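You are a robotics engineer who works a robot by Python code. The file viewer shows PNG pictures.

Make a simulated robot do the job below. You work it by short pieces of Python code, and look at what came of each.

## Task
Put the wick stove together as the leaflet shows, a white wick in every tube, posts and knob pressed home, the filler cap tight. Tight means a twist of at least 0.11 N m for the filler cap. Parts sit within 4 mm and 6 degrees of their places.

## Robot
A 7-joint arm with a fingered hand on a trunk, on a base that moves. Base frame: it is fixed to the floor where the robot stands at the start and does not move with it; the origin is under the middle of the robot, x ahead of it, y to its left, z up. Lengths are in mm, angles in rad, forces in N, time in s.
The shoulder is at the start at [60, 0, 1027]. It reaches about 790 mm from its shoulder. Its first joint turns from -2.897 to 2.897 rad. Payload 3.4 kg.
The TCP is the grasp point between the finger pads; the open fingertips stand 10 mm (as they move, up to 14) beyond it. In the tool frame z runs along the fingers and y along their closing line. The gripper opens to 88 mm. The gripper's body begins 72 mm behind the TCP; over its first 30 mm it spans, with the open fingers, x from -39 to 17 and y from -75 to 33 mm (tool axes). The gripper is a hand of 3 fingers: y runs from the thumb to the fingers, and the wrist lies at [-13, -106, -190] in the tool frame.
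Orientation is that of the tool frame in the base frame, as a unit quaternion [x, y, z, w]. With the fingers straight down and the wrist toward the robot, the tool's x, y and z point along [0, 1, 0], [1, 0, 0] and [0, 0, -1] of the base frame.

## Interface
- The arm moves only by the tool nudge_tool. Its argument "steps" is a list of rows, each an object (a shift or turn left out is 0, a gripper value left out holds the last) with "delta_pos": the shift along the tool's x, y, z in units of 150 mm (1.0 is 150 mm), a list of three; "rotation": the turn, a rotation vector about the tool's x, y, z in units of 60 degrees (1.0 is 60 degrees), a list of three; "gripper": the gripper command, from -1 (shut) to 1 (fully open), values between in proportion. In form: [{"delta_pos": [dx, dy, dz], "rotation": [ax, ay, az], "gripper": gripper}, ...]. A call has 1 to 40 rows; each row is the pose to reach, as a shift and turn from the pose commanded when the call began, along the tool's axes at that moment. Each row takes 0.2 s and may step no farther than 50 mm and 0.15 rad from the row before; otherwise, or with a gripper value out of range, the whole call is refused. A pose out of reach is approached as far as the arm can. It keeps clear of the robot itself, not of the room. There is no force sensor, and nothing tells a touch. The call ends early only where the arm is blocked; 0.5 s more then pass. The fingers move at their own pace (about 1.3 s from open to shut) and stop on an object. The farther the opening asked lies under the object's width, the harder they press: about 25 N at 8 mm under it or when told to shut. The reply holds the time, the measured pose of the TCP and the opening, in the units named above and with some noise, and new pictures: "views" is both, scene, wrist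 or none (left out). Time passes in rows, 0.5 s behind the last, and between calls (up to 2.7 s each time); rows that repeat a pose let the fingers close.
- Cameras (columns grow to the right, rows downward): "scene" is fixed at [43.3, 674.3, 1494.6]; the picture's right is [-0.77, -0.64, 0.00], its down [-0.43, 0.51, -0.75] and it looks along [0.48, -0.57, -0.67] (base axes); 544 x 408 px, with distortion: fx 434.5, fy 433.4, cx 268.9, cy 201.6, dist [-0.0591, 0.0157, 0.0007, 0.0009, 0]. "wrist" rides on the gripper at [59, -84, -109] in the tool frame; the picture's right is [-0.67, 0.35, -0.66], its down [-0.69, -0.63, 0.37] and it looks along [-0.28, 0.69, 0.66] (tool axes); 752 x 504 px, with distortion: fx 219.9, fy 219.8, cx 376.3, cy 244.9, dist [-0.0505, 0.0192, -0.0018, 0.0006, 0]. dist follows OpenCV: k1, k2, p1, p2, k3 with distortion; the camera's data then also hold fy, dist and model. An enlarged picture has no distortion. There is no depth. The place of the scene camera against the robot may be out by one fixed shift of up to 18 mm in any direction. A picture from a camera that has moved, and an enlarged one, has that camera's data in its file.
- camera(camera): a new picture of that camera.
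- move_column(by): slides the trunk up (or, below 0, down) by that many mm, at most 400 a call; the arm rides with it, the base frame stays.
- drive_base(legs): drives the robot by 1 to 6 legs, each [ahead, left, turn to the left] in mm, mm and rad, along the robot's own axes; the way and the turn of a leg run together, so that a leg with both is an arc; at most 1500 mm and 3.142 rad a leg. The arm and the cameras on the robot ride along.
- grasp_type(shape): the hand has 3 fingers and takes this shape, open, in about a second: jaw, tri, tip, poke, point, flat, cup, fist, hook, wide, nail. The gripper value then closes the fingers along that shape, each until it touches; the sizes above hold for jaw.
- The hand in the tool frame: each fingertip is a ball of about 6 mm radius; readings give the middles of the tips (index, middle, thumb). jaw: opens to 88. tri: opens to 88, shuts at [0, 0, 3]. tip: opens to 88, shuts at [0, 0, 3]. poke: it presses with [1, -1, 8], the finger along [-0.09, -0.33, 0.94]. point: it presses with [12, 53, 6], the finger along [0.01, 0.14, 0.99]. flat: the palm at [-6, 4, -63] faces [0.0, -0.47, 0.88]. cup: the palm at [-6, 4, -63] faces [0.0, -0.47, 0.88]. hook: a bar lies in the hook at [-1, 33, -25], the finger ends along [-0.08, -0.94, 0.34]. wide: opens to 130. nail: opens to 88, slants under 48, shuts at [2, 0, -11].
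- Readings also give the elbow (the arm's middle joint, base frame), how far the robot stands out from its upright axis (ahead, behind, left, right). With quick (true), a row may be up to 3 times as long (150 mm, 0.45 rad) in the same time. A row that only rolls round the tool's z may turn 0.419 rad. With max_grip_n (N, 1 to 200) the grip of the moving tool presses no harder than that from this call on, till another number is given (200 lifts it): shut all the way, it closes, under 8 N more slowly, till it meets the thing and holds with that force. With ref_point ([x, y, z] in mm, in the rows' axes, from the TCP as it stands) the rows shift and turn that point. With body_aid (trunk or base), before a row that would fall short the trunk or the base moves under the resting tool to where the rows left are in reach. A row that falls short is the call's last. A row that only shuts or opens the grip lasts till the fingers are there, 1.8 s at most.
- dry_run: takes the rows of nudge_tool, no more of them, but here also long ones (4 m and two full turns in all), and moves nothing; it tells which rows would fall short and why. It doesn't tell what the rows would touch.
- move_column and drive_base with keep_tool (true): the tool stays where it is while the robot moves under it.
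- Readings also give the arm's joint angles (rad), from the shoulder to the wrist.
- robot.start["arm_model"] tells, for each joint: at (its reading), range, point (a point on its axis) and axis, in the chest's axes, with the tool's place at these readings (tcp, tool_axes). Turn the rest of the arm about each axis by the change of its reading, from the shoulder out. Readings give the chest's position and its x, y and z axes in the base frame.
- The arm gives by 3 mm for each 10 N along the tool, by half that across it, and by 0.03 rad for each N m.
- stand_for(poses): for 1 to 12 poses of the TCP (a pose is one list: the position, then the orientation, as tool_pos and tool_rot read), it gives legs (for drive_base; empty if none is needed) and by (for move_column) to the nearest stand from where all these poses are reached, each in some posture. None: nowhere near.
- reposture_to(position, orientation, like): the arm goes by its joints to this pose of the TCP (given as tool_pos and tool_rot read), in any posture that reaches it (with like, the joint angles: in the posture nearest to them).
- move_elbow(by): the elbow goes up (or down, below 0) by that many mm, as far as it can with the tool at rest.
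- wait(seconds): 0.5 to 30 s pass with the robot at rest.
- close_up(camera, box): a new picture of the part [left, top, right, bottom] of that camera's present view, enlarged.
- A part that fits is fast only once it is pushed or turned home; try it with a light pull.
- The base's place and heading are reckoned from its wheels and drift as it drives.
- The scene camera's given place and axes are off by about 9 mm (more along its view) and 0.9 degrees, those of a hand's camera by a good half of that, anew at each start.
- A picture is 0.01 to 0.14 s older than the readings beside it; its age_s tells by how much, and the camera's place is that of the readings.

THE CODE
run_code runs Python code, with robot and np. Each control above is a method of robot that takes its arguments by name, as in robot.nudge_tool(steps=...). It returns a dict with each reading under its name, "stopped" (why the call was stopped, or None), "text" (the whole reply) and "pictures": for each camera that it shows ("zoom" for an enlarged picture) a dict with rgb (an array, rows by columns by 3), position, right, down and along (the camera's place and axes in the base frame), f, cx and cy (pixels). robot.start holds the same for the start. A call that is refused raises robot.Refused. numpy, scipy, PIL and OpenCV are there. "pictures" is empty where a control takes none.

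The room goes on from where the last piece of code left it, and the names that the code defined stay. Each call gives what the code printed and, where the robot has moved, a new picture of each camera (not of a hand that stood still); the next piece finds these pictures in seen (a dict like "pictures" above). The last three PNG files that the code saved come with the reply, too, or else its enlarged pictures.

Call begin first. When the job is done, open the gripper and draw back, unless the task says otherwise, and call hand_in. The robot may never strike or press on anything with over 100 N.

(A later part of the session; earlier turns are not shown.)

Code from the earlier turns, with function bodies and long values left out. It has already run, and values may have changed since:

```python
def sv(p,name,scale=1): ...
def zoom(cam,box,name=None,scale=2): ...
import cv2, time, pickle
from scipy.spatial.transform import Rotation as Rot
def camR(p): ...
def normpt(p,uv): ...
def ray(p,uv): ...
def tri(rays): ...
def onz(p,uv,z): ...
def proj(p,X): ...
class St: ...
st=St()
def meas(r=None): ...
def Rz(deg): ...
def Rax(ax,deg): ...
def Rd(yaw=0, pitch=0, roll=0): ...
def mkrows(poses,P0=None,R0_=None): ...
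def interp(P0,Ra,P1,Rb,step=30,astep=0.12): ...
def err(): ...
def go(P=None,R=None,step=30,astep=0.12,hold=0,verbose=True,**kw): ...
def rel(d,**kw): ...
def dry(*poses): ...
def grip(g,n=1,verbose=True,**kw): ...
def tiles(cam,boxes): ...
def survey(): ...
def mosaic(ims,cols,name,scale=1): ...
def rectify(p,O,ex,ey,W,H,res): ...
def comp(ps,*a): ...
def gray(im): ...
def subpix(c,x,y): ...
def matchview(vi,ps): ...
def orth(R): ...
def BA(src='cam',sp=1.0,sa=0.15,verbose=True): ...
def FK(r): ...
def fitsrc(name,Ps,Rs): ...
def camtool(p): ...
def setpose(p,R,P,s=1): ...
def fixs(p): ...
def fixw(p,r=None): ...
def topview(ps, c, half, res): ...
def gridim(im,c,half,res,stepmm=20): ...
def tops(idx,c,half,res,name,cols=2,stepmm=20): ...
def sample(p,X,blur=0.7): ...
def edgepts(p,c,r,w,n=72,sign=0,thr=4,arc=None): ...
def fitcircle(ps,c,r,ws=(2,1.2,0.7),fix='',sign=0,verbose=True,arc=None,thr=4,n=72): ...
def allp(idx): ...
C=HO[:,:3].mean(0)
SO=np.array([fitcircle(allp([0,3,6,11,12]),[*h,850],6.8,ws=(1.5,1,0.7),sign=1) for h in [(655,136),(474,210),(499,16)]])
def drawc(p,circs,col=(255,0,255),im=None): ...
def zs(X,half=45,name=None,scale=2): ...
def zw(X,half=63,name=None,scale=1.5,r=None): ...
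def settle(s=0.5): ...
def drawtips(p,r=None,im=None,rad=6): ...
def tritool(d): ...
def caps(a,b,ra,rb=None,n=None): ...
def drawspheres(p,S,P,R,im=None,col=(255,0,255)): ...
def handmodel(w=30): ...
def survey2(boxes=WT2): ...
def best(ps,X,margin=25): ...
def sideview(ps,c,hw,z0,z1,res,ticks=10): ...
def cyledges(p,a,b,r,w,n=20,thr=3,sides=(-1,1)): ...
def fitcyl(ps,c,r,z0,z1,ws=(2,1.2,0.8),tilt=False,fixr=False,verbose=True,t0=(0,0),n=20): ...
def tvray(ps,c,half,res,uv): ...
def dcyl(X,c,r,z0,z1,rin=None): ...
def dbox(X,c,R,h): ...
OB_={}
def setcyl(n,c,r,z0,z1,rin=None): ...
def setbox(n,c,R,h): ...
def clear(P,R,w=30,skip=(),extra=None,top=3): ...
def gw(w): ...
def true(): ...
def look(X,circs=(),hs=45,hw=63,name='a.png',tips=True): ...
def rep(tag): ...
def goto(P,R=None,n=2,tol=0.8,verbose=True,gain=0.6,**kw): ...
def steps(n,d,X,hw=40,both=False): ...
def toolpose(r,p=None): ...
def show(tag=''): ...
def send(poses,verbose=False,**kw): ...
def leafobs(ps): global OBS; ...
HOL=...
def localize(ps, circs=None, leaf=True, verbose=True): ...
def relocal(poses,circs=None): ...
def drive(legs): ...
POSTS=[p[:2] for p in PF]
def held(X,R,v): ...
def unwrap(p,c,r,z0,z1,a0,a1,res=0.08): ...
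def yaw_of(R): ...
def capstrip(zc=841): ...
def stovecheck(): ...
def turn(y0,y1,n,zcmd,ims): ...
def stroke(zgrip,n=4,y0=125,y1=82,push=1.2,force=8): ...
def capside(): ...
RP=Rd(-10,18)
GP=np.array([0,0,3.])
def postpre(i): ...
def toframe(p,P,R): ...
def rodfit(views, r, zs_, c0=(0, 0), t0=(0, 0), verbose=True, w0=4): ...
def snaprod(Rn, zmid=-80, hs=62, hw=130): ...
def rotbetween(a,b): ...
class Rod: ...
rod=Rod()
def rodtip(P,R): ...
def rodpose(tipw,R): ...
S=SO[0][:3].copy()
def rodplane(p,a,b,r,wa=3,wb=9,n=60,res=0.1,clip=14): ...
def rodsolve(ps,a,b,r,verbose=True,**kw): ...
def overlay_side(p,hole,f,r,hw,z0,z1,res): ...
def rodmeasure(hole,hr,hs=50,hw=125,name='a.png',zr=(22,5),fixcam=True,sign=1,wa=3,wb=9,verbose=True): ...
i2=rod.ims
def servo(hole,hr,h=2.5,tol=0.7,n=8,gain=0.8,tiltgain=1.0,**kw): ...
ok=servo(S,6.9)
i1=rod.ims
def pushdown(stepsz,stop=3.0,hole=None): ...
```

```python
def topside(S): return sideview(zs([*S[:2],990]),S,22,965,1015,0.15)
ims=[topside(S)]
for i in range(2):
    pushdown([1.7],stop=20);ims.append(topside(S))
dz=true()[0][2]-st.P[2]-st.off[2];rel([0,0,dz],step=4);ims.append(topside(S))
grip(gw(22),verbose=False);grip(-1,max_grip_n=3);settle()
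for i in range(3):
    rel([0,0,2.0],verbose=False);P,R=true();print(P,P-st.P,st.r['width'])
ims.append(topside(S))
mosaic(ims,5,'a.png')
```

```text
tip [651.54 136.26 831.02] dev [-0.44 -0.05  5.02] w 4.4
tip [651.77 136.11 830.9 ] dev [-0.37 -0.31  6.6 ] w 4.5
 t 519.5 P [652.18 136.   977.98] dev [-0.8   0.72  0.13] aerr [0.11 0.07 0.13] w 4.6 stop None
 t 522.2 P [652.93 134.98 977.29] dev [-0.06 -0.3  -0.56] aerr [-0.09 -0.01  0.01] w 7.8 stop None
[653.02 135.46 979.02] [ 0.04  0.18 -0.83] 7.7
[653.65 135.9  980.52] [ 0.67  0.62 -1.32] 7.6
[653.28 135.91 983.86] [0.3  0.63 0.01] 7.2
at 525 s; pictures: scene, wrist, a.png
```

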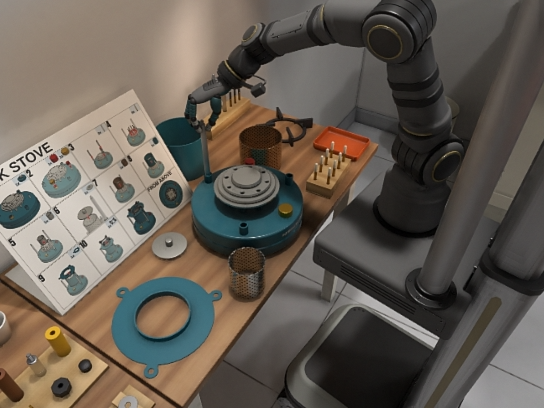

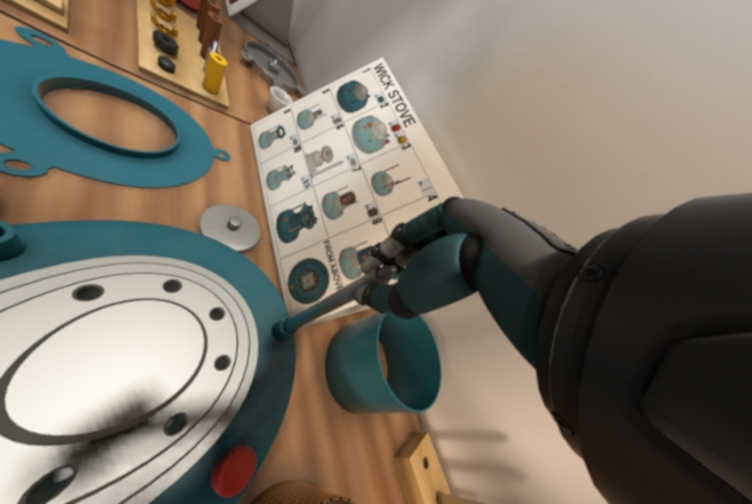

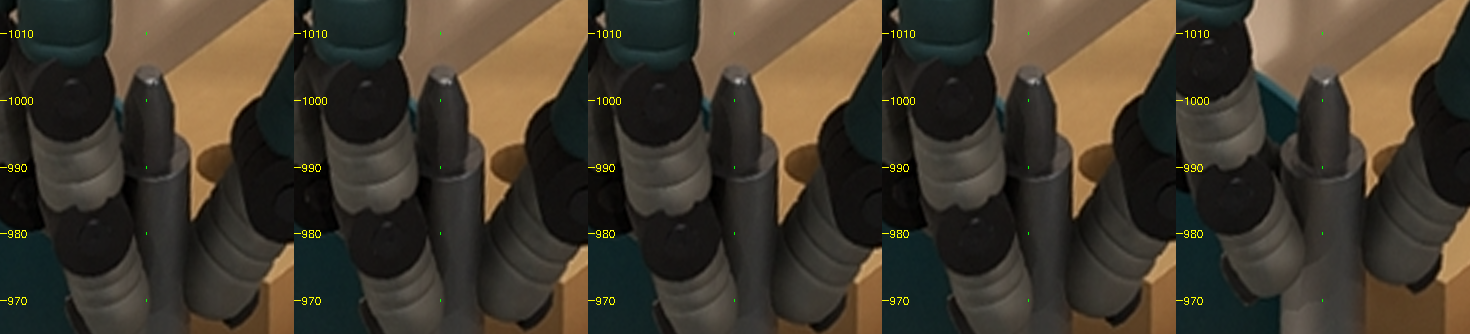

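```python
settle();show('state');print(st.P,st.g,st.off)
grip(gw(28),verbose=False);rel([0,0,45],step=10)
setcyl('P0',SO[0],6.4,830,1005)
rel([0,0,20],verbose=False)
a=zs([*S[:2],930],62);b=zw([*S[:2],930],125)
f,d=rodsolve([a,b],[*S[:2],985],[*S[:2],865],6.3,wa=4,wb=3);print(f(985)-S,f(865)-S,np.degrees(d[:2]))
mosaic([sideview(p,S,25,825,1015,0.3) for p in (a,b)],2,'a.png')
```

```text
state t 525.2 P [653.04 136.27 983.8 ] dev [ 0.06  1.   -0.05] aerr [-0.09 -0.05  0.06] w 7.2 stop None
[652.98 135.28 983.85] -1 [-0.52  0.43 -0.91]
 t 528.3 P [ 653.7   135.13 1029.63] dev [ 0.71 -0.15  0.78] aerr [-0.   -0.05  0.04] w 25.7 stop None
  planes [[3.48, 0.0, 0.0, 6.49], [3.15, 0.4, 0.5, 6.49]] angle 62.0
[ -0.34   0.29 131.  ] [-0.43  0.37 11.  ] [ 0.04 -0.04]
at 529 s; pictures: scene, wrist, a.png
```

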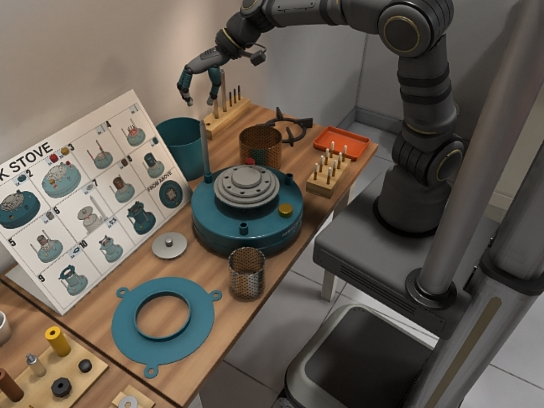

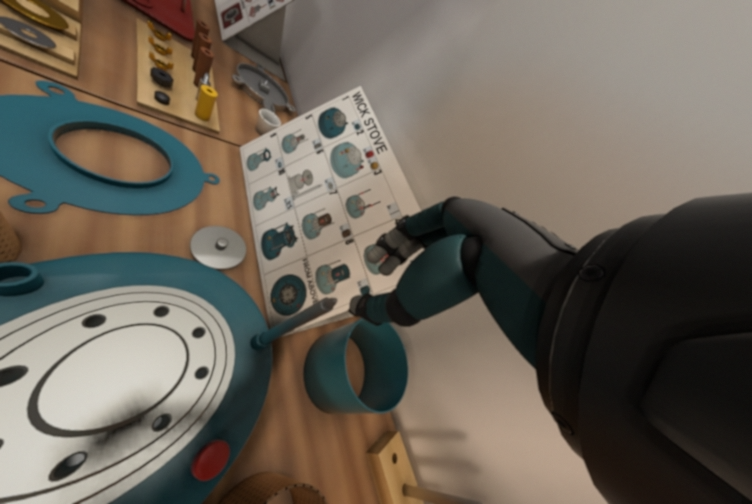

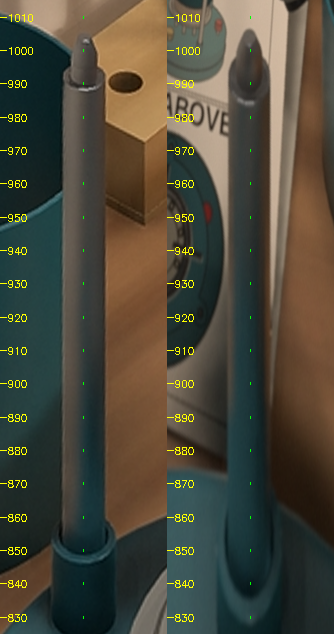

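```python
go([700,30,1070],Rd(10,15),verbose=False)
T=postpre(1)
goto(T,step=8)
grip(-1,max_grip_n=10);settle();print(st.r['fingertips'],st.r['width'])
a,b=look([*POSTS[1],900],[[*POSTS[1],926,6.3],[*POSTS[1],880,6.3]],hw=80,name='b.png')
for i in range(2): rel([0,0,12],step=4)
rel([0,0,22],step=4);settle()
a,b=look([*POSTS[1],880],[[*POSTS[1],926+46,6.3],[*POSTS[1],811,6.3]],hs=60,hw=130)
```

```text
at [ 887.53 -129.22  954.47] miss [ 0.07 -0.38 -0.38] off [-0.07 -0.09 -0.73] aerr [-0.02  0.08 -0.2 ] w 24.8
at [ 888.14 -129.12  912.83] miss [ 0.68 -0.28 -0.02] off [ 0.58 -0.15 -0.93] aerr [-0.02  0.01 -0.24] w 24.8
 t 541.7 P [ 888.09 -129.03  912.67] dev [ 1.19 -0.13 -1.3 ] aerr [-0.    0.05 -0.24] w 3.8 stop None
[[7.5, 8.3, 4.6], [-7.5, 9.1, 3.2], [-1.1, -9.2, 3.1]] 3.8
 t 543.3 P [ 887.7  -128.85  925.13] dev [ 0.79  0.06 -0.84] aerr [ 0.01  0.03 -0.21] w 3.0 stop None
 t 544.3 P [ 888.11 -129.72  936.5 ] dev [ 1.2  -0.81 -1.47] aerr [ 0.03  0.16 -0.28] w 3.0 stop None
 t 545.9 P [ 887.52 -129.79  958.93] dev [ 0.62 -0.89 -1.04] aerr [-0.1   0.02 -0.26] w 2.9 stop None
at 546 s; pictures: scene, wrist, b.png, a.png
```

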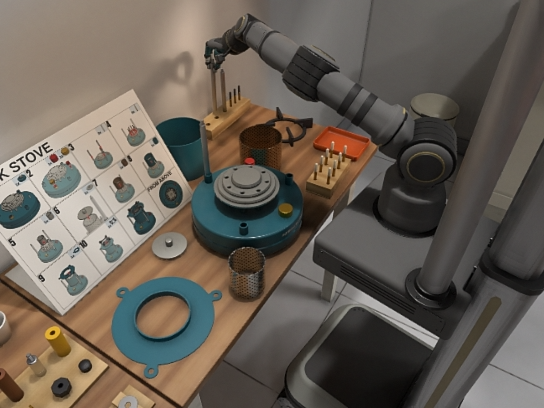

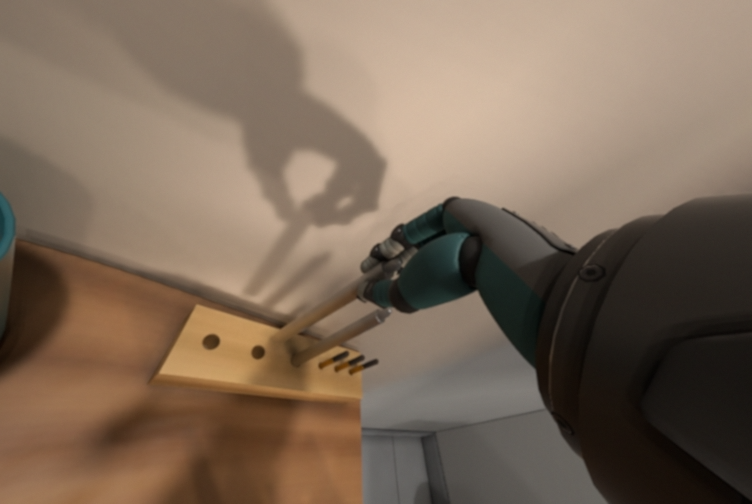

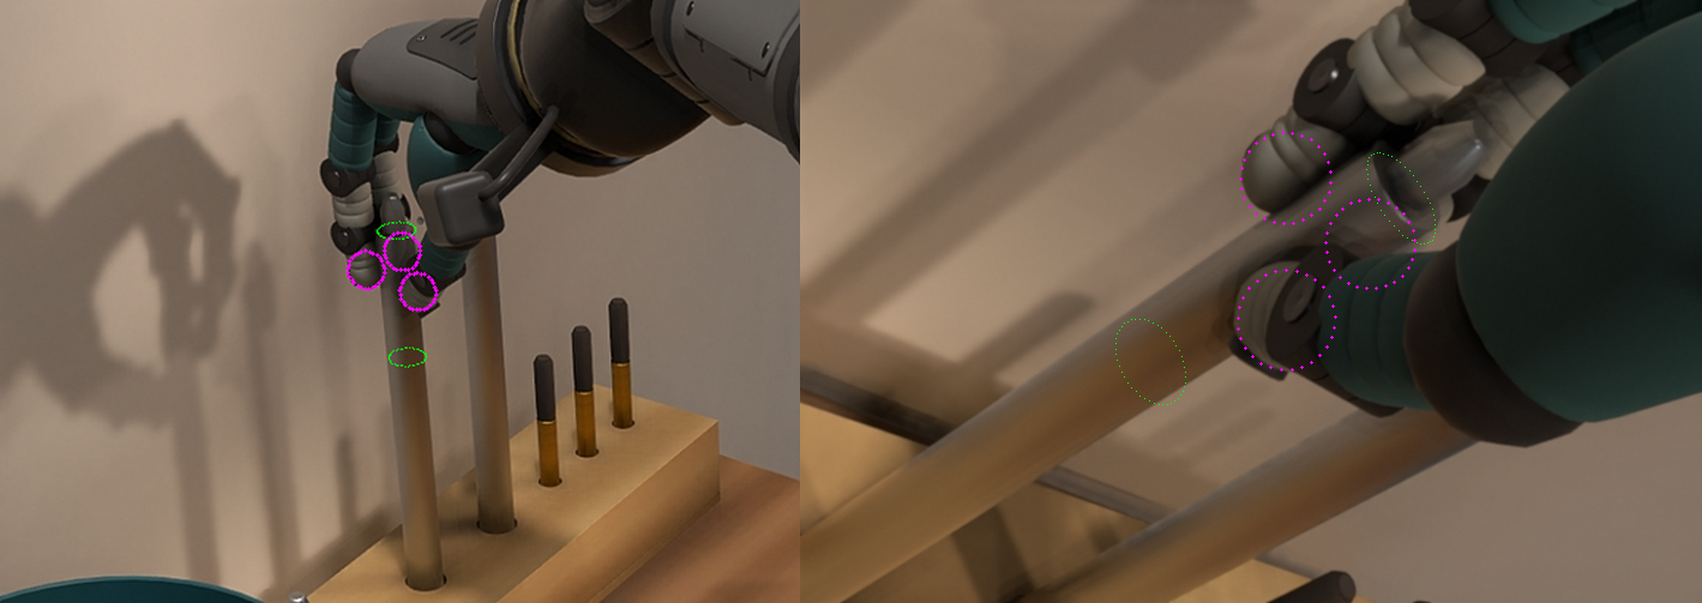

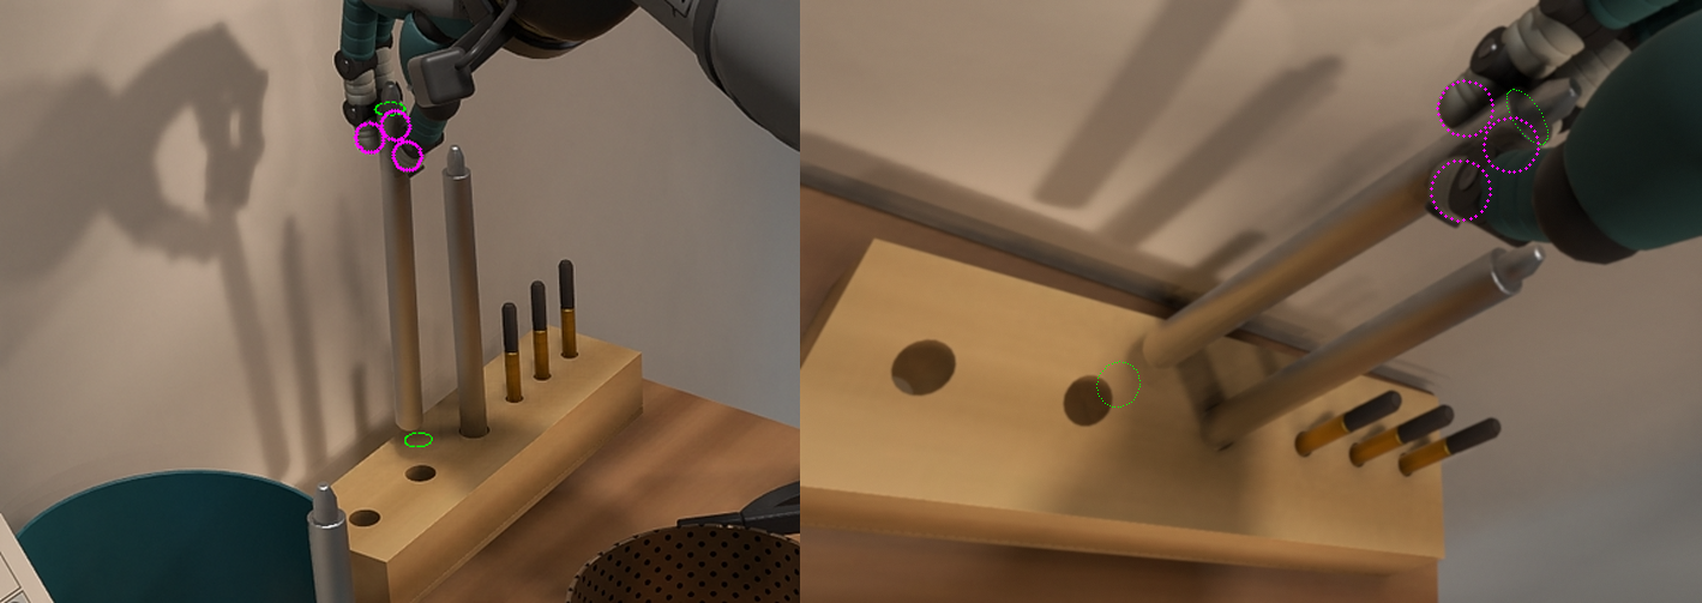

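```python
del OB_['p1']
def column(by):
    P0=true()[0]
    st.r=robot.move_column(by=by,keep_tool=True);settle()
    P1,R1=true();print('column',st.r['stopped'],st.r['chest position'],'tool moved',P1-P0,'aerr',np.degrees(Rot.from_matrix(R1@st.R.T).as_rotvec()))
go([860,-115,1050],step=15,verbose=False)
go([740,-40,1075],Rd(10,14),step=20,verbose=False)
go([620,10,1080],Rd(35,11),step=20,astep=0.08)
column(-110)
rod.p=np.array([0.3,0.3,0.]);rod.d=Rot.from_euler('x',10,degrees=True).apply([0,0,1.]);rod.L=146.;print(rod.d)
P,R=true();tw=rodtip(P,R)
e,d=rodmeasure(tw,6.9,fixcam=False,wa=4,wb=16)
S=SO[1][:3].copy();S[2]=854
Pn,Rn=rodpose(S+[0,0,70],Rd(30,10));print(dry((Pn,Rn),(Pn-[0,0,98],Rn)),clear(Pn-[0,0,95],Rn,13));print(st.r['text'])
```

```text
t 553.0 P [ 621.6     9.61 1081.3 ] dev [ 1.6  -0.39  1.3 ] aerr [ 0.19  0.2  -0.21] w 3.3 stop None
column None [155.3, -29.1, 922.7] tool moved [-0.84 -0.44 -0.36] aerr [ 0.29  0.31 -0.22]
[ 0.   -0.17  0.98]
  planes [[3.58, 1.9, -0.3, 6.3], [3.46, 0.5, -1.6, 6.49]] angle 56.0
camshift [0. 0.] tip-hole [ 0.97 -0.9  -0.2 ] tilt [-0.06  0.21] in hand [0.08 2.61 0.44] [ -0.62 -10.92]
every row is in reach
fingertips at the last pose, as now bent (base frame): [[474.0, 219.0, 971.0], [482.0, 207.0, 972.0], [463.0, 204.0, 968.0]] [(94.9, 'burner3'), (96.9, 'burner2'), (98.4, 'boss')]
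t: 555.6
tool_pos: [619.6, 10.5, 1080.5]
tool_rot: [0.461, 0.883, 0.086, 0.041]
width: 3.6
shape: tri
fingertips: [[6.9, 8.3, 4.2], [-6.6, 8.7, 2.5], [-0.7, -8.8, 3.1]]
joint angles: [1.518, -0.382, 1.011, 1.632, 1.077, 1.335, -1.136]
elbow: [243.1, 52.5, 1170.4]
trunk travel left (down, up): [-393.0, 197.0]
robot x, y, heading: [154.7, -28.6, -0.001]
stands out: [502.0, 274.0, 262.0, 263.0]
chest position: [155.3, -29.1, 922.7]
chest axes: [[1.0, 0.0004, 0.0004], [-0.0004, 1.0, -0.0007], [-0.0004, 0.0007, 1.0]]
at 556 s; pictures: scene, wrist, a.png
```

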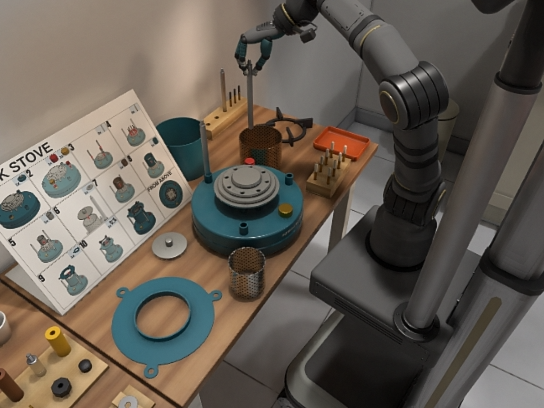

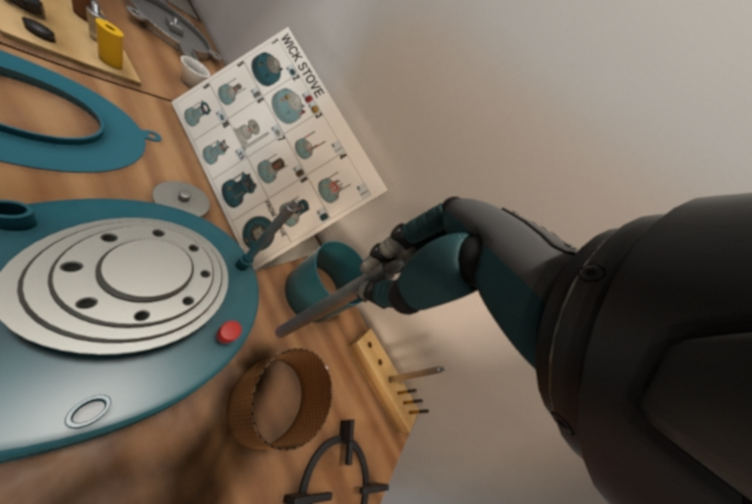

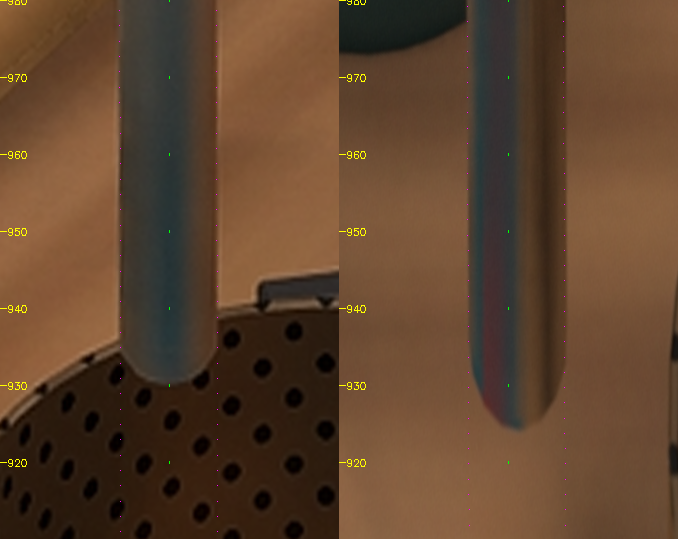

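```python
rod.L=146.4
go([530,120,1080],step=20,verbose=False)
go(Pn-st.off,Rn,step=15,astep=0.06)
Pn,Rn=rodpose(S+[0,0,12],st.R);goto(Pn,Rn,step=12)
e,d=rodmeasure(S,6.9,name=None);i0=rod.ims
ok=servo(S,6.9);i1=rod.ims;print(ok)
if ok:
    z0=true()[0][2]-st.P[2]
    rel([0,0,-6.5],step=4,verbose=False);print('dev z',true()[0][2]-st.P[2]-z0)
    rodmeasure(S,6.9,fixcam=False,zr=(22,14),name=None)
mosaic(i1+rod.ims,4,'a.png')
```

```text
t 561.8 P [ 471.65  207.49 1070.99] dev [0.6  0.17 0.11] aerr [0.19 0.32 0.03] w 4.4 stop None
at [ 471.28  207.77 1012.09] miss [-0.36  0.6  -0.24] off [-0.11  0.38 -0.38] aerr [0.2  0.31 0.02] w 4.4
  planes [[3.61, 0.3, 6.7, 6.49], [3.36, -0.5, 3.0, 6.11]] angle 50.0
camshift [ 0.85 -1.29] tip-hole [ 6.09  3.03 12.45] tilt [-2.26 -1.92] in hand [-0.83  1.91  0.29] [-0.43 -7.88]
camshift [ 0.81 -1.28] tip-hole [ 6.37  2.82 12.45] tilt [-2.47 -1.68] in hand [-0.39  1.92  0.3 ] [-0.73 -7.82]
camshift [ 1.11 -0.85] tip-hole [2.01 0.51 4.03] tilt [-0.78 -0.24] in hand [-0.34  1.47  0.24] [-0.7  -7.49]
camshift [0.15 1.35] tip-hole [-1.43  1.68  1.25] tilt [-0.11  0.34] in hand [0.33 0.7  0.15] [-1.08 -7.39]
camshift [ 0.47 -1.49] tip-hole [ 2.   -2.41  3.42] tilt [0.08 0.1 ] in hand [-0.64  2.24  0.33] [-0.79 -7.41]
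camshift [ 0.97 -0.7 ] tip-hole [3.65 2.86 2.5 ] tilt [-1.38 -0.82] in hand [-0.34  1.2   0.2 ] [-0.69 -5.68]
camshift [ 1.11 -0.84] tip-hole [3.26 3.13 1.65] tilt [-1.29 -1.27] in hand [-0.31  0.56  0.14] [-0.43 -4.08]
camshift [ 1.57 -1.12] tip-hole [-0.24 -0.73  2.08] tilt [0.33 0.07] in hand [-0.89  0.91  0.16] [-0.36 -4.1 ]
camshift [ 0.34 -0.99] tip-hole [-0.01 -4.01  2.2 ] tilt [0.07 1.65] in hand [-0.92  1.62  0.21] [-1.86 -4.74]
False
at 568 s; pictures: scene, wrist, a.png
```

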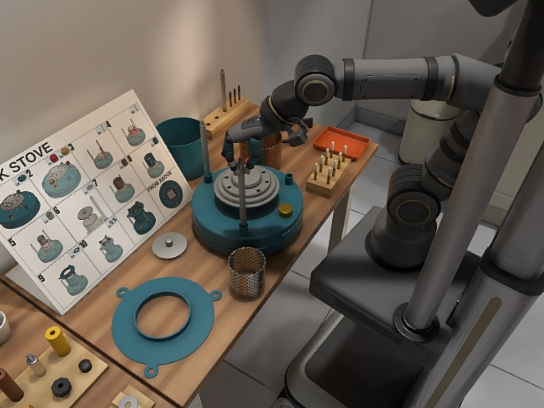

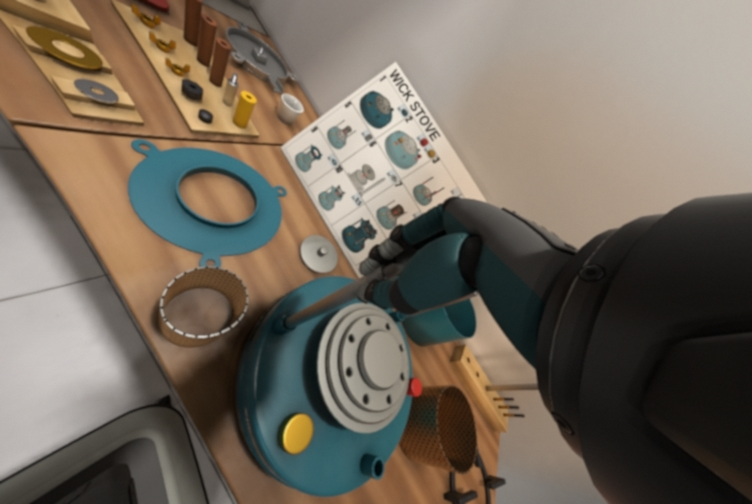

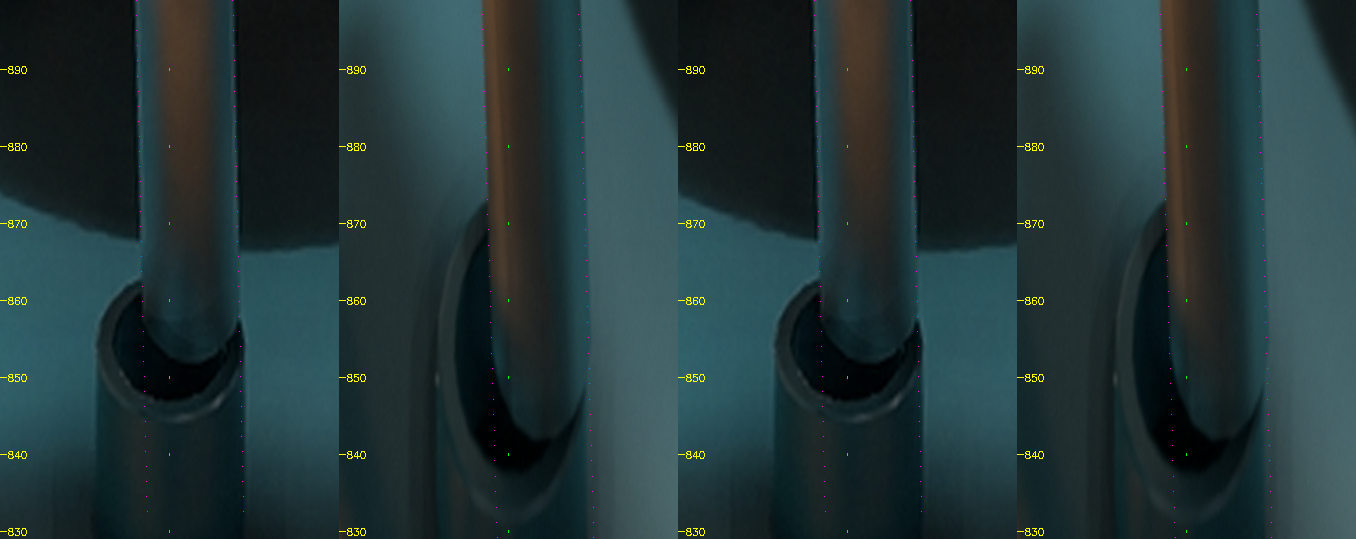

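```python
def camfix(holes=None,half=100):
    holes=HOL if holes is None else holes
    p=zw([C[0],C[1],885],half);D=[]
    for h in holes:
        u=proj(p,h[:3])[0]
        if not(20<u[0]<730 and 20<u[1]<480): continue
        try:
            e=edgepts(p,h[:3],h[3],2,n=36,sign=1,thr=12)
            if len(e)<26: continue
            x=fitcircle([p],h[:3],h[3],ws=(2,1,0.7),fix='zr',sign=1,verbose=False,thr=10,n=36);D.append(h[:2]-x[:2])
        except Exception as ex_: pass
    if len(D)<2: print('no camfix');return np.zeros(3)
    D=np.array(D);m=np.median(D,0);camfix.sp=np.median(abs(D-m))
    return np.array([*m,0])
def rodmeasure(hole,hr,hs=50,hw=125,name='a.png',zr=(22,5),fixcam=True,sign=1,wa=3,wb=9,verbose=True):
    P,R=true();tipw=rodtip(P,R);g=P+R@rod.p
    b=zw((tipw*2+g)/3,hw);a=zs((tipw*2+g)/3,hs)
    P,R=b['tool'];tipw=rodtip(P,R);g=P+R@rod.p;dw=R@rod.d
    sh=camfix() if fixcam else np.zeros(3)
    if np.linalg.norm(sh)>2.5: print('big cam shift',sh);sh[:]=0
    b=setpose(b,camR(b),b['position']+sh);P=P+sh;tipw=tipw+sh;g=g+sh
    f,d=rodsolve([a,b],g+dw*zr[0],tipw-dw*zr[1],rod.r,wa=wa,wb=wb,verbose=verbose)
    gp=f(g[2]);rod.p=R.T@(gp-P);rod.d=-R.T@d;tipw=rodtip(P,R);rod.sh=sh
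    print('camshift',sh[:2],'tip-hole',tipw-np.array(hole[:3]),'tilt',np.degrees(d[:2]),'in hand',rod.p,np.degrees(rod.d[:2]))
    rod.ims=[overlay_side(p,hole,f,rod.r,22,hole[2]-25,hole[2]+45,0.13) for p in (a,b)]
    if name: mosaic(rod.ims,2,name)
    return tipw-np.array(hole[:3]),d
def servo(hole,hr,h=2.5,tol=0.8,n=8,gain=0.7,tiltmax=2.0,**kw):
    for i in range(n):
        e,d=rodmeasure(hole,hr,name=None,verbose=False,**kw);tl=np.degrees(np.hypot(*d[:2]))
        if np.hypot(*e[:2])<tol and abs(e[2]-h)<1.6 and tl<tiltmax: return True
        tipc=st.P+st.R@(rod.p+rod.d*rod.L)
        Rn=st.R
        if tl>tiltmax*0.75: Rn=rotbetween(d,np.array([0,0,1.]))@st.R
        dv=-(e-[0,0,h]);dv=dv*np.where(np.linalg.norm(dv)>2.5,0.9,gain)
        go(tipc+dv-Rn@(rod.p+rod.d*rod.L),Rn,step=10,verbose=False)
    return False
ok=servo(S,6.9);i1=rod.ims;print(ok)
if ok:
    z0=true()[0][2]-st.P[2]
    rel([0,0,-6.5],step=4,verbose=False);print('dev z',true()[0][2]-st.P[2]-z0)
    rodmeasure(S,6.9,zr=(22,14),name=None)
mosaic(i1+rod.ims,4,'a.png')
```

```text
camshift [ 0.15 -1.06] tip-hole [-0.32 -0.37  2.74] tilt [-0.1   0.36] in hand [-0.5   1.72  0.22] [-1.93 -4.73]
True
dev z -1.1540469380252034
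  planes [[3.59, -0.4, -0.6, 6.49], [3.39, -0.1, 0.5, 6.49]] angle 46.0
camshift [ 1.4  -0.99] tip-hole [-0.53  0.92 -4.77] tilt [ 0.39 -0.01] in hand [-0.55  1.37  0.19] [-1.44 -4.95]
at 569 s; pictures: scene, wrist, a.png
```

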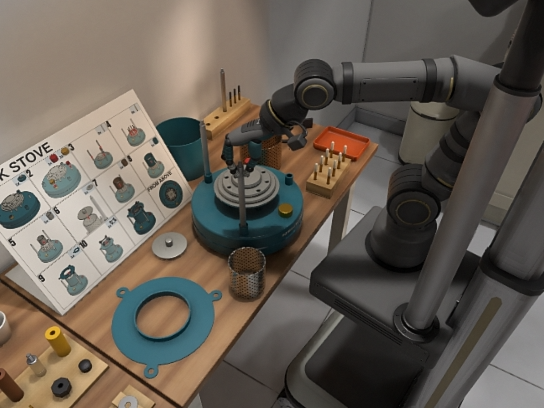

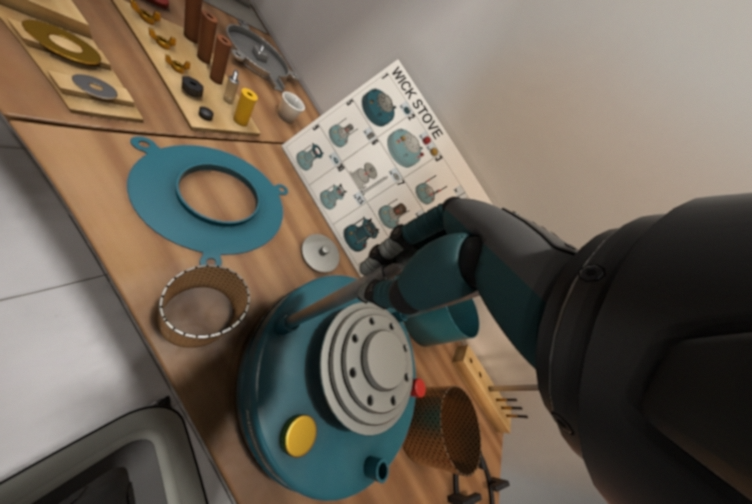

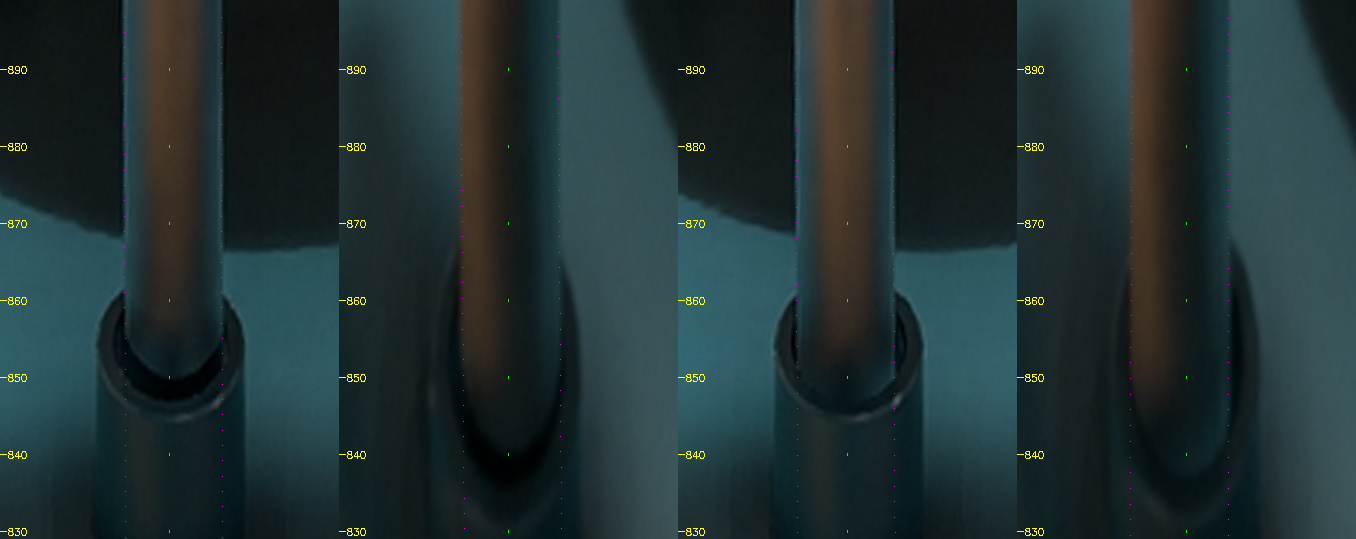

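```python
def seatpost(S):
    ims=[]
    hit=pushdown([5,5,3,2,2,2,2,2,2,2],stop=3.0);ims.append(topside(S))
    assert hit and rodtip(*true())[2]<835
    for i in range(3):
        if true()[0][2]-st.P[2]-st.off[2]>6.3: break
        pushdown([1.7],stop=20)
    ims.append(topside(S))
    dz=true()[0][2]-st.P[2]-st.off[2];rel([0,0,dz],step=4);ims.append(topside(S))
    grip(gw(22),verbose=False);grip(-1,max_grip_n=4);settle()
    for i in range(3):
        rel([0,0,2.0],verbose=False);P,R=true();print(P,P-st.P,st.r['width'])
    ims.append(topside(S))
    grip(gw(28),verbose=False);rel([0,0,65],step=10)
    ims.append(topside(S));mosaic(ims,5,'a.png')
    a=zs([*S[:2],930],62);b=zw([*S[:2],930],125)
    f,d=rodsolve([a,b],[*S[:2],985],[*S[:2],865],6.3,wa=4,wb=3);print(f(985)-S,f(865)-S,np.degrees(d[:2]))
seatpost(S);setcyl('P1',SO[1],6.4,830,1005)
```

```text
tip [472.93 211.05 845.16] dev [1.09 1.97 0.33] w 2.7
tip [472.62 210.04 839.91] dev [0.69 0.94 0.07] w 3.3
tip [472.49 210.06 837.91] dev [0.78 0.91 1.08] w 3.3
tip [472.17 210.03 835.89] dev [0.22 1.   1.06] w 3.4
tip [471.33 210.35 833.62] dev [-0.51  1.15  0.78] w 3.4
tip [471.86 210.03 832.54] dev [-0.09  1.01  1.71] w 3.4
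tip [472.46 209.84 831.48] dev [0.21 0.49 2.64] w 3.7
tip [472.34 209.85 831.07] dev [-0.03  0.42  3.93] w 3.6
tip [472.81 209.35 830.36] dev [ 0.21 -0.29  4.92] w 3.8
tip [472.82 209.43 829.89] dev [ 0.05 -0.09  6.15] w 4.3
 t 575.6 P [471.31 208.69 977.38] dev [-0.05 -0.22  0.62] aerr [0.1  0.04 0.07] w 4.2 stop None
 t 578.1 P [471.08 208.42 975.87] dev [-0.28 -0.48 -0.88] aerr [0.03 0.09 0.07] w 3.6 stop None
[471.37 207.72 976.48] [-0.   -1.18 -2.28] 3.4
[472.07 207.83 980.25] [ 0.7  -1.07 -0.51] 3.5
[471.76 209.15 981.89] [ 0.39  0.25 -0.86] 3.3
 t 583.5 P [ 473.33  208.63 1049.26] dev [ 1.96 -0.27  1.5 ] aerr [0.05 0.01 0.05] w 28.5 stop None
  planes [[3.44, -0.2, -0.1, 6.3], [3.37, 0.6, 0.6, 6.3]] angle 47.0
[ -0.84   0.59 131.  ] [-0.7   0.59 11.  ] [-0.07 -0.  ]
at 584 s; pictures: scene, wrist, a.png
```

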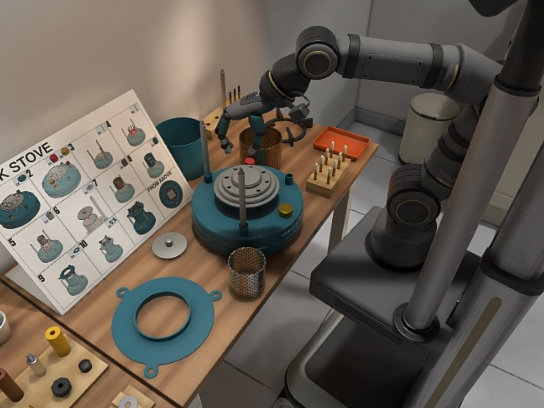

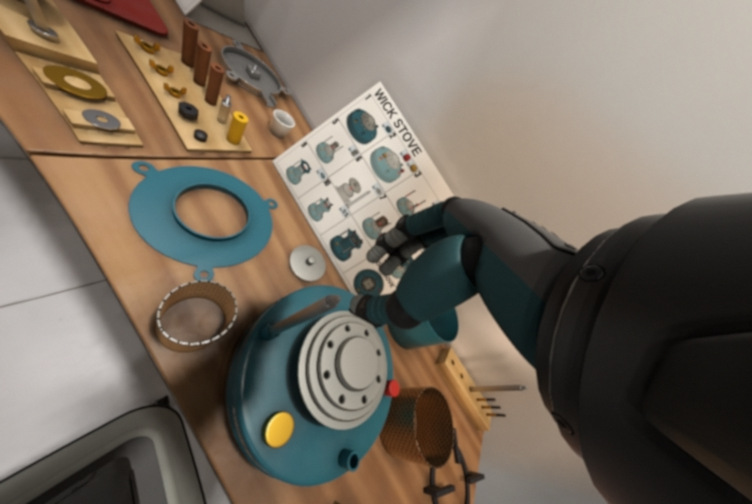

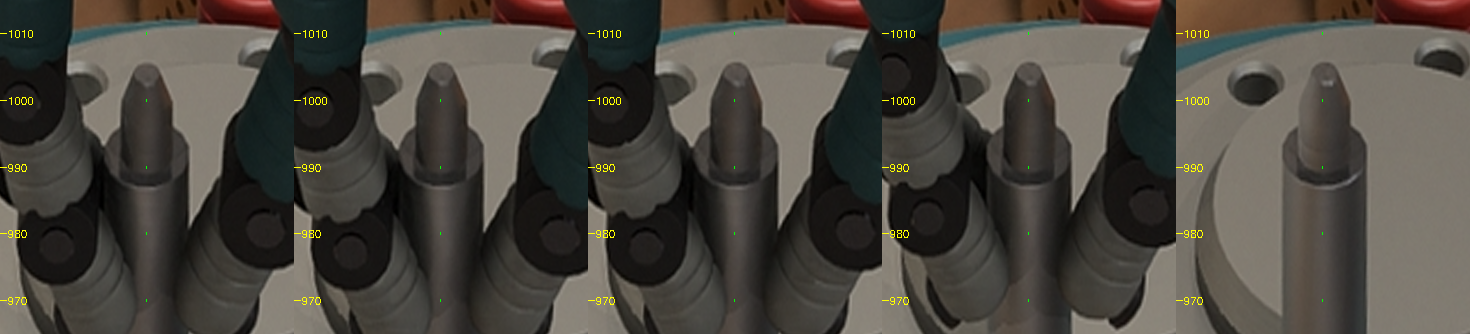

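```python
go([520,130,1090],verbose=False)
go([660,-30,1080],Rd(10,15),verbose=False)
column(110)
T=held([*POSTS[2],910.],RP,GP)
print(dry(([780,T[1]+10,1020],RP),(T+[0,0,60],RP),(T,RP),(T+[0,0,46],RP),([860,-160,1050],RP)))
```

```text
column None [155.5, -29.3, 1030.6] tool moved [ 0.3   0.08 -0.02] aerr [ 0.1  -0.16  0.08]
every row is in reach
fingertips at the last pose, as now bent (base frame): [[880.0, -153.0, 1054.0], [877.0, -168.0, 1054.0], [840.0, -154.0, 1042.0]]
at 590 s; pictures: scene, wrist
```

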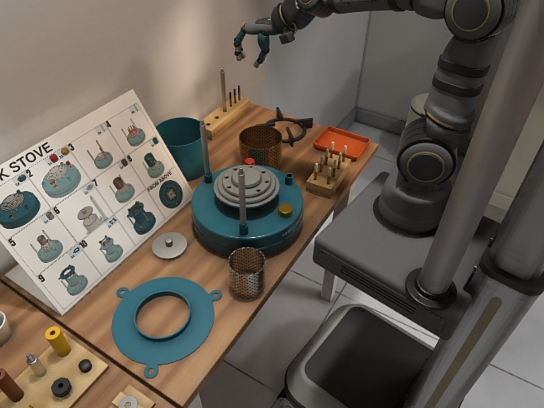

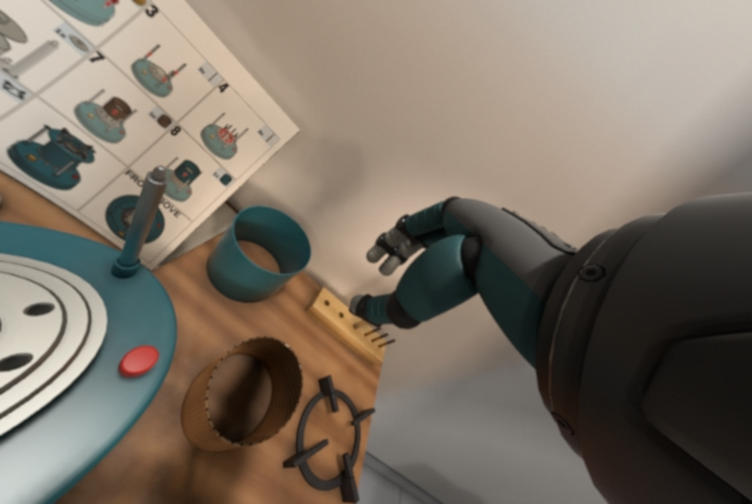

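```python
T=postpre(2)
goto(T,step=8)
grip(-1,max_grip_n=10);settle();print(st.r['fingertips'],st.r['width'],st.r['elbow'])
for i in range(2): rel([0,0,12],step=4)
rel([0,0,22],step=4);settle()
a,b=look([*POSTS[2],880],[[*POSTS[2],926+46,6.3],[*POSTS[2],811,6.3]],hs=60,hw=130)
```

```text
at [ 894.63 -172.6   954.59] miss [-0.45  0.6  -0.26] off [-0.34  0.68 -0.51] aerr [-0.1   0.24  0.27] w 28.4
at [ 895.16 -173.13  913.11] miss [0.08 0.08 0.25] off [-0.3   0.72 -0.38] aerr [-0.11  0.15  0.1 ] w 28.4
 t 598.9 P [ 895.29 -173.27  912.71] dev [-0.13  0.61 -0.65] aerr [-0.08  0.27  0.09] w 7.7 stop None
[[7.3, 3.9, 3.3], [-6.8, 10.0, 2.6], [-0.1, -10.5, 2.6]] 7.1 [454.9, -48.4, 1142.1]
 t 600.5 P [ 894.89 -171.62  925.46] dev [-0.53  2.27  0.1 ] aerr [-0.07  0.26  0.17] w 5.4 stop None
 t 601.6 P [ 894.9  -171.55  936.65] dev [-0.52  2.34 -0.71] aerr [-0.04  0.25  0.23] w 5.5 stop None
 t 603.1 P [ 895.03 -171.5   960.13] dev [-0.39  2.39  0.77] aerr [-0.09  0.11  0.13] w 5.9 stop None
at 604 s; pictures: scene, wrist, a.png
```

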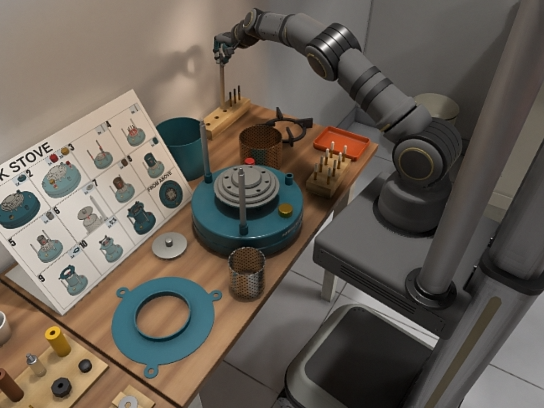

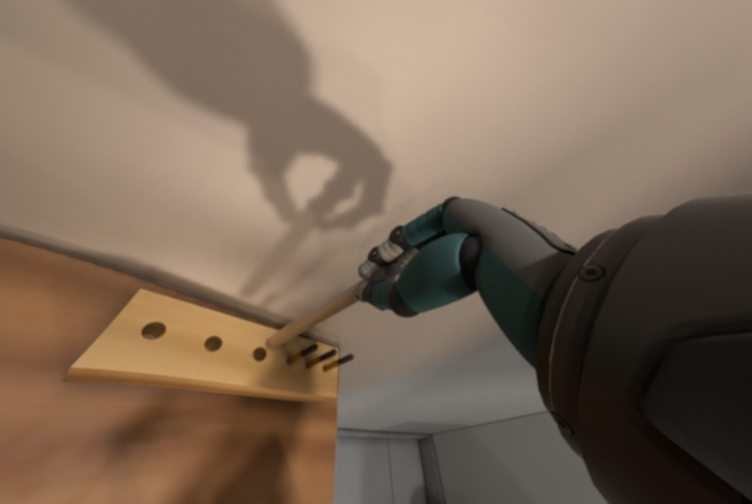

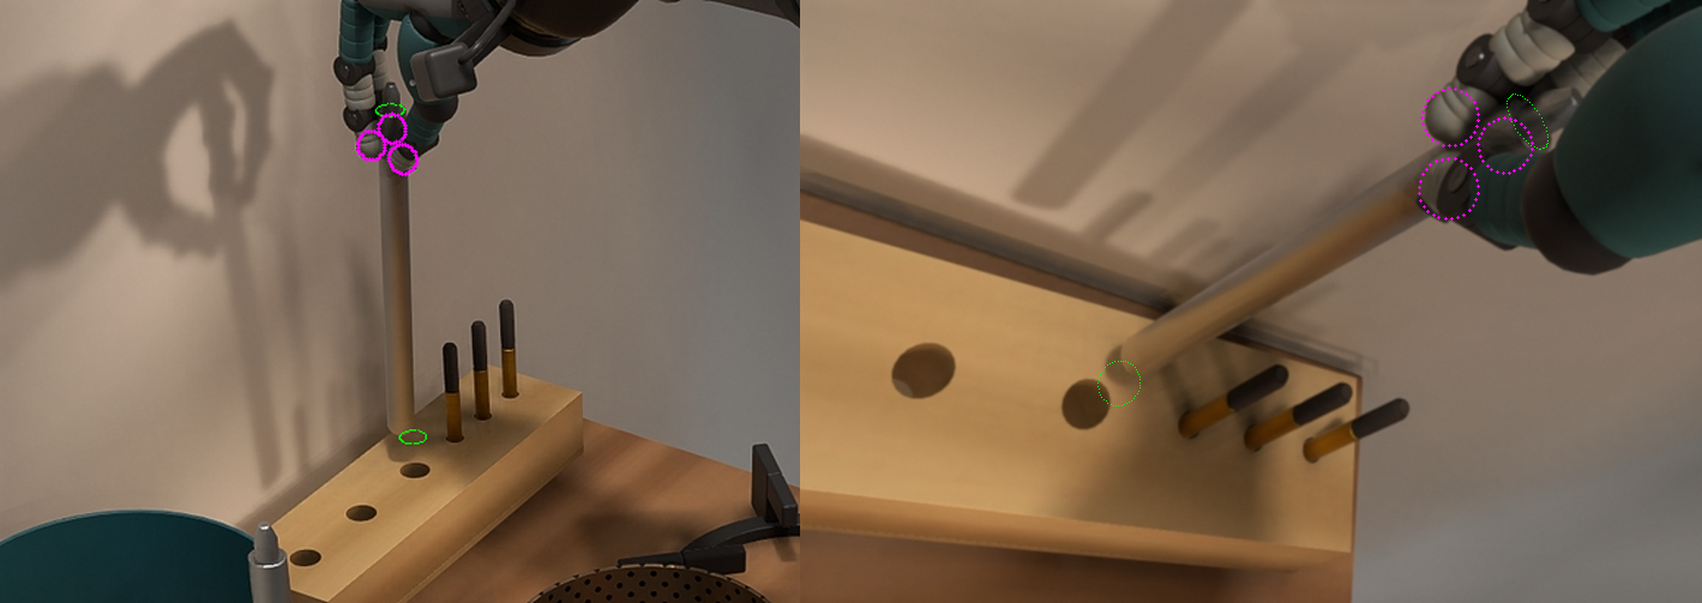

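```python
del OB_['p2']
go([860,-160,1050],step=15,verbose=False)
go([740,-80,1075],Rd(10,14),step=20,verbose=False)
go([600,-20,1080],Rd(55,11),step=20,astep=0.08)
rod.p=np.array([0.,1.0,0.1]);rod.d=Rot.from_euler('x',10,degrees=True).apply([0,0,1.]);rod.L=146.4
P,R=true();tw=rodtip(P,R)
e,d=rodmeasure(tw,6.9,fixcam=False,wa=4,wb=16)
S=SO[2][:3].copy();S[2]=854
Pn,Rn=rodpose(S+[0,0,70],Rd(65,10));print(dry((Pn,Rn),(Pn-[0,0,102],Rn)),clear(Pn-[0,0,95],Rn,13));print(st.r['joint angles'],st.r['elbow'])
```

```text
t 610.0 P [ 599.71  -19.45 1081.95] dev [-0.29  0.55  1.95] aerr [ 0.26 -0.04 -0.16] w 5.6 stop None
  planes [[3.59, 1.0, 1.0, 6.3], [3.47, -2.3, -3.7, 6.49]] angle 77.0
camshift [0. 0.] tip-hole [ 2.7  -2.01  0.05] tilt [-1.02 -0.55] in hand [-2.51  1.32  0.16] [ -0.66 -10.13]
every row is in reach
fingertips at the last pose, as now bent (base frame): [[491.0, 26.0, 967.0], [507.0, 24.0, 968.0], [492.0, 11.0, 966.0]] [(93.7, 'burner3'), (96.1, 'burner2'), (96.6, 'boss')]
[-0.202, -0.054, -0.531, 1.869, 0.85, 1.19, -1.569] [235.8, -42.7, 1290.4]
at 610 s; pictures: scene, wrist, a.png
```

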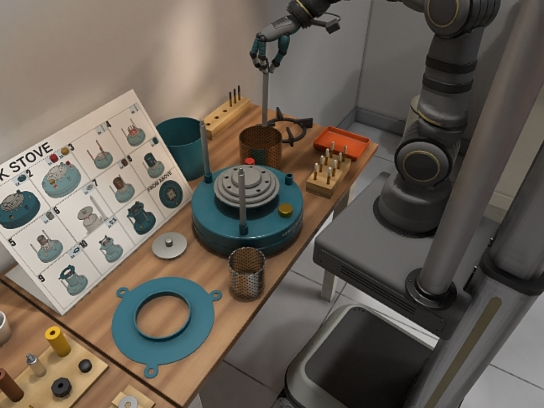

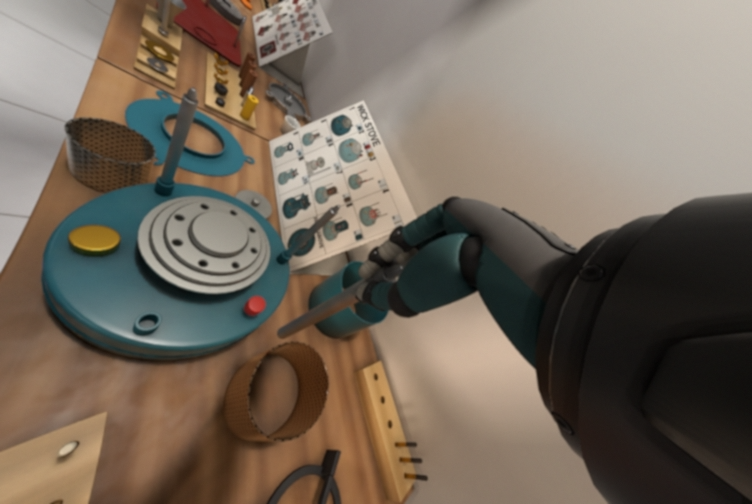

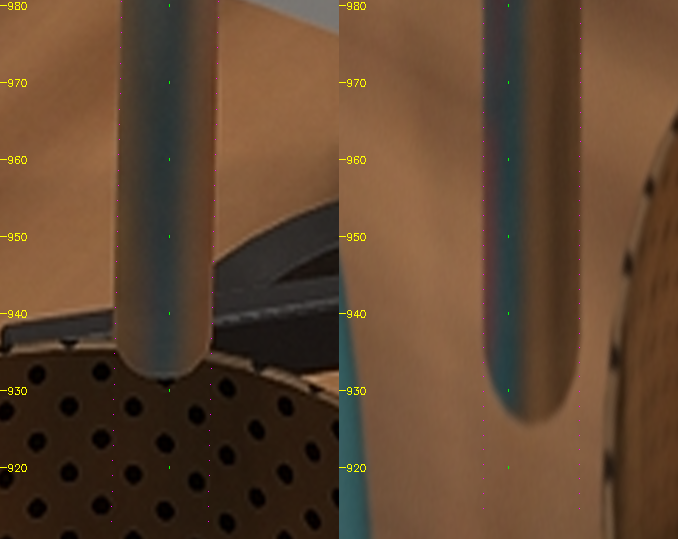

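```python
go(Pn-st.off,Rn,step=15,astep=0.06)
Pn,Rn=rodpose(S+[0,0,12],st.R);goto(Pn,Rn,step=12)
ok=servo(S,6.9,n=10);i1=rod.ims;print(ok)
if ok:
    z0=true()[0][2]-st.P[2]
    rel([0,0,-6.5],step=4,verbose=False);print('dev z',true()[0][2]-st.P[2]-z0)
    rodmeasure(S,6.9,zr=(22,14),name=None)
mosaic(i1+rod.ims,4,'a.png')
```

```text
t 612.1 P [ 496.57   16.12 1072.29] dev [-0.78  0.19  1.55] aerr [0.1  0.12 0.11] w 5.6 stop None
at [ 498.44   16.09 1012.93] miss [ 1.39 -0.56  0.58] off [0.   0.68 1.15] aerr [0.14 0.23 0.16] w 5.7
camshift [-0.93 -0.99] tip-hole [ 2.3   0.68 12.74] tilt [-0.43 -0.58] in hand [-3.09  2.13  0.29] [-1.04 -9.47]
camshift [-0.59 -0.64] tip-hole [-0.39  0.17  3.01] tilt [-0.35 -0.72] in hand [-2.97  1.61  0.2 ] [-0.93 -9.36]
True
dev z 0.24607657830460994
  planes [[3.52, 0.4, 0.7, 6.49], [3.11, 0.0, -0.7, 6.49]] angle 89.0
camshift [-0.44 -1.09] tip-hole [-0.    0.6  -3.35] tilt [-0.69 -0.51] in hand [-3.01  1.97  0.27] [-1.32 -9.41]
at 617 s; pictures: scene, wrist, a.png
```

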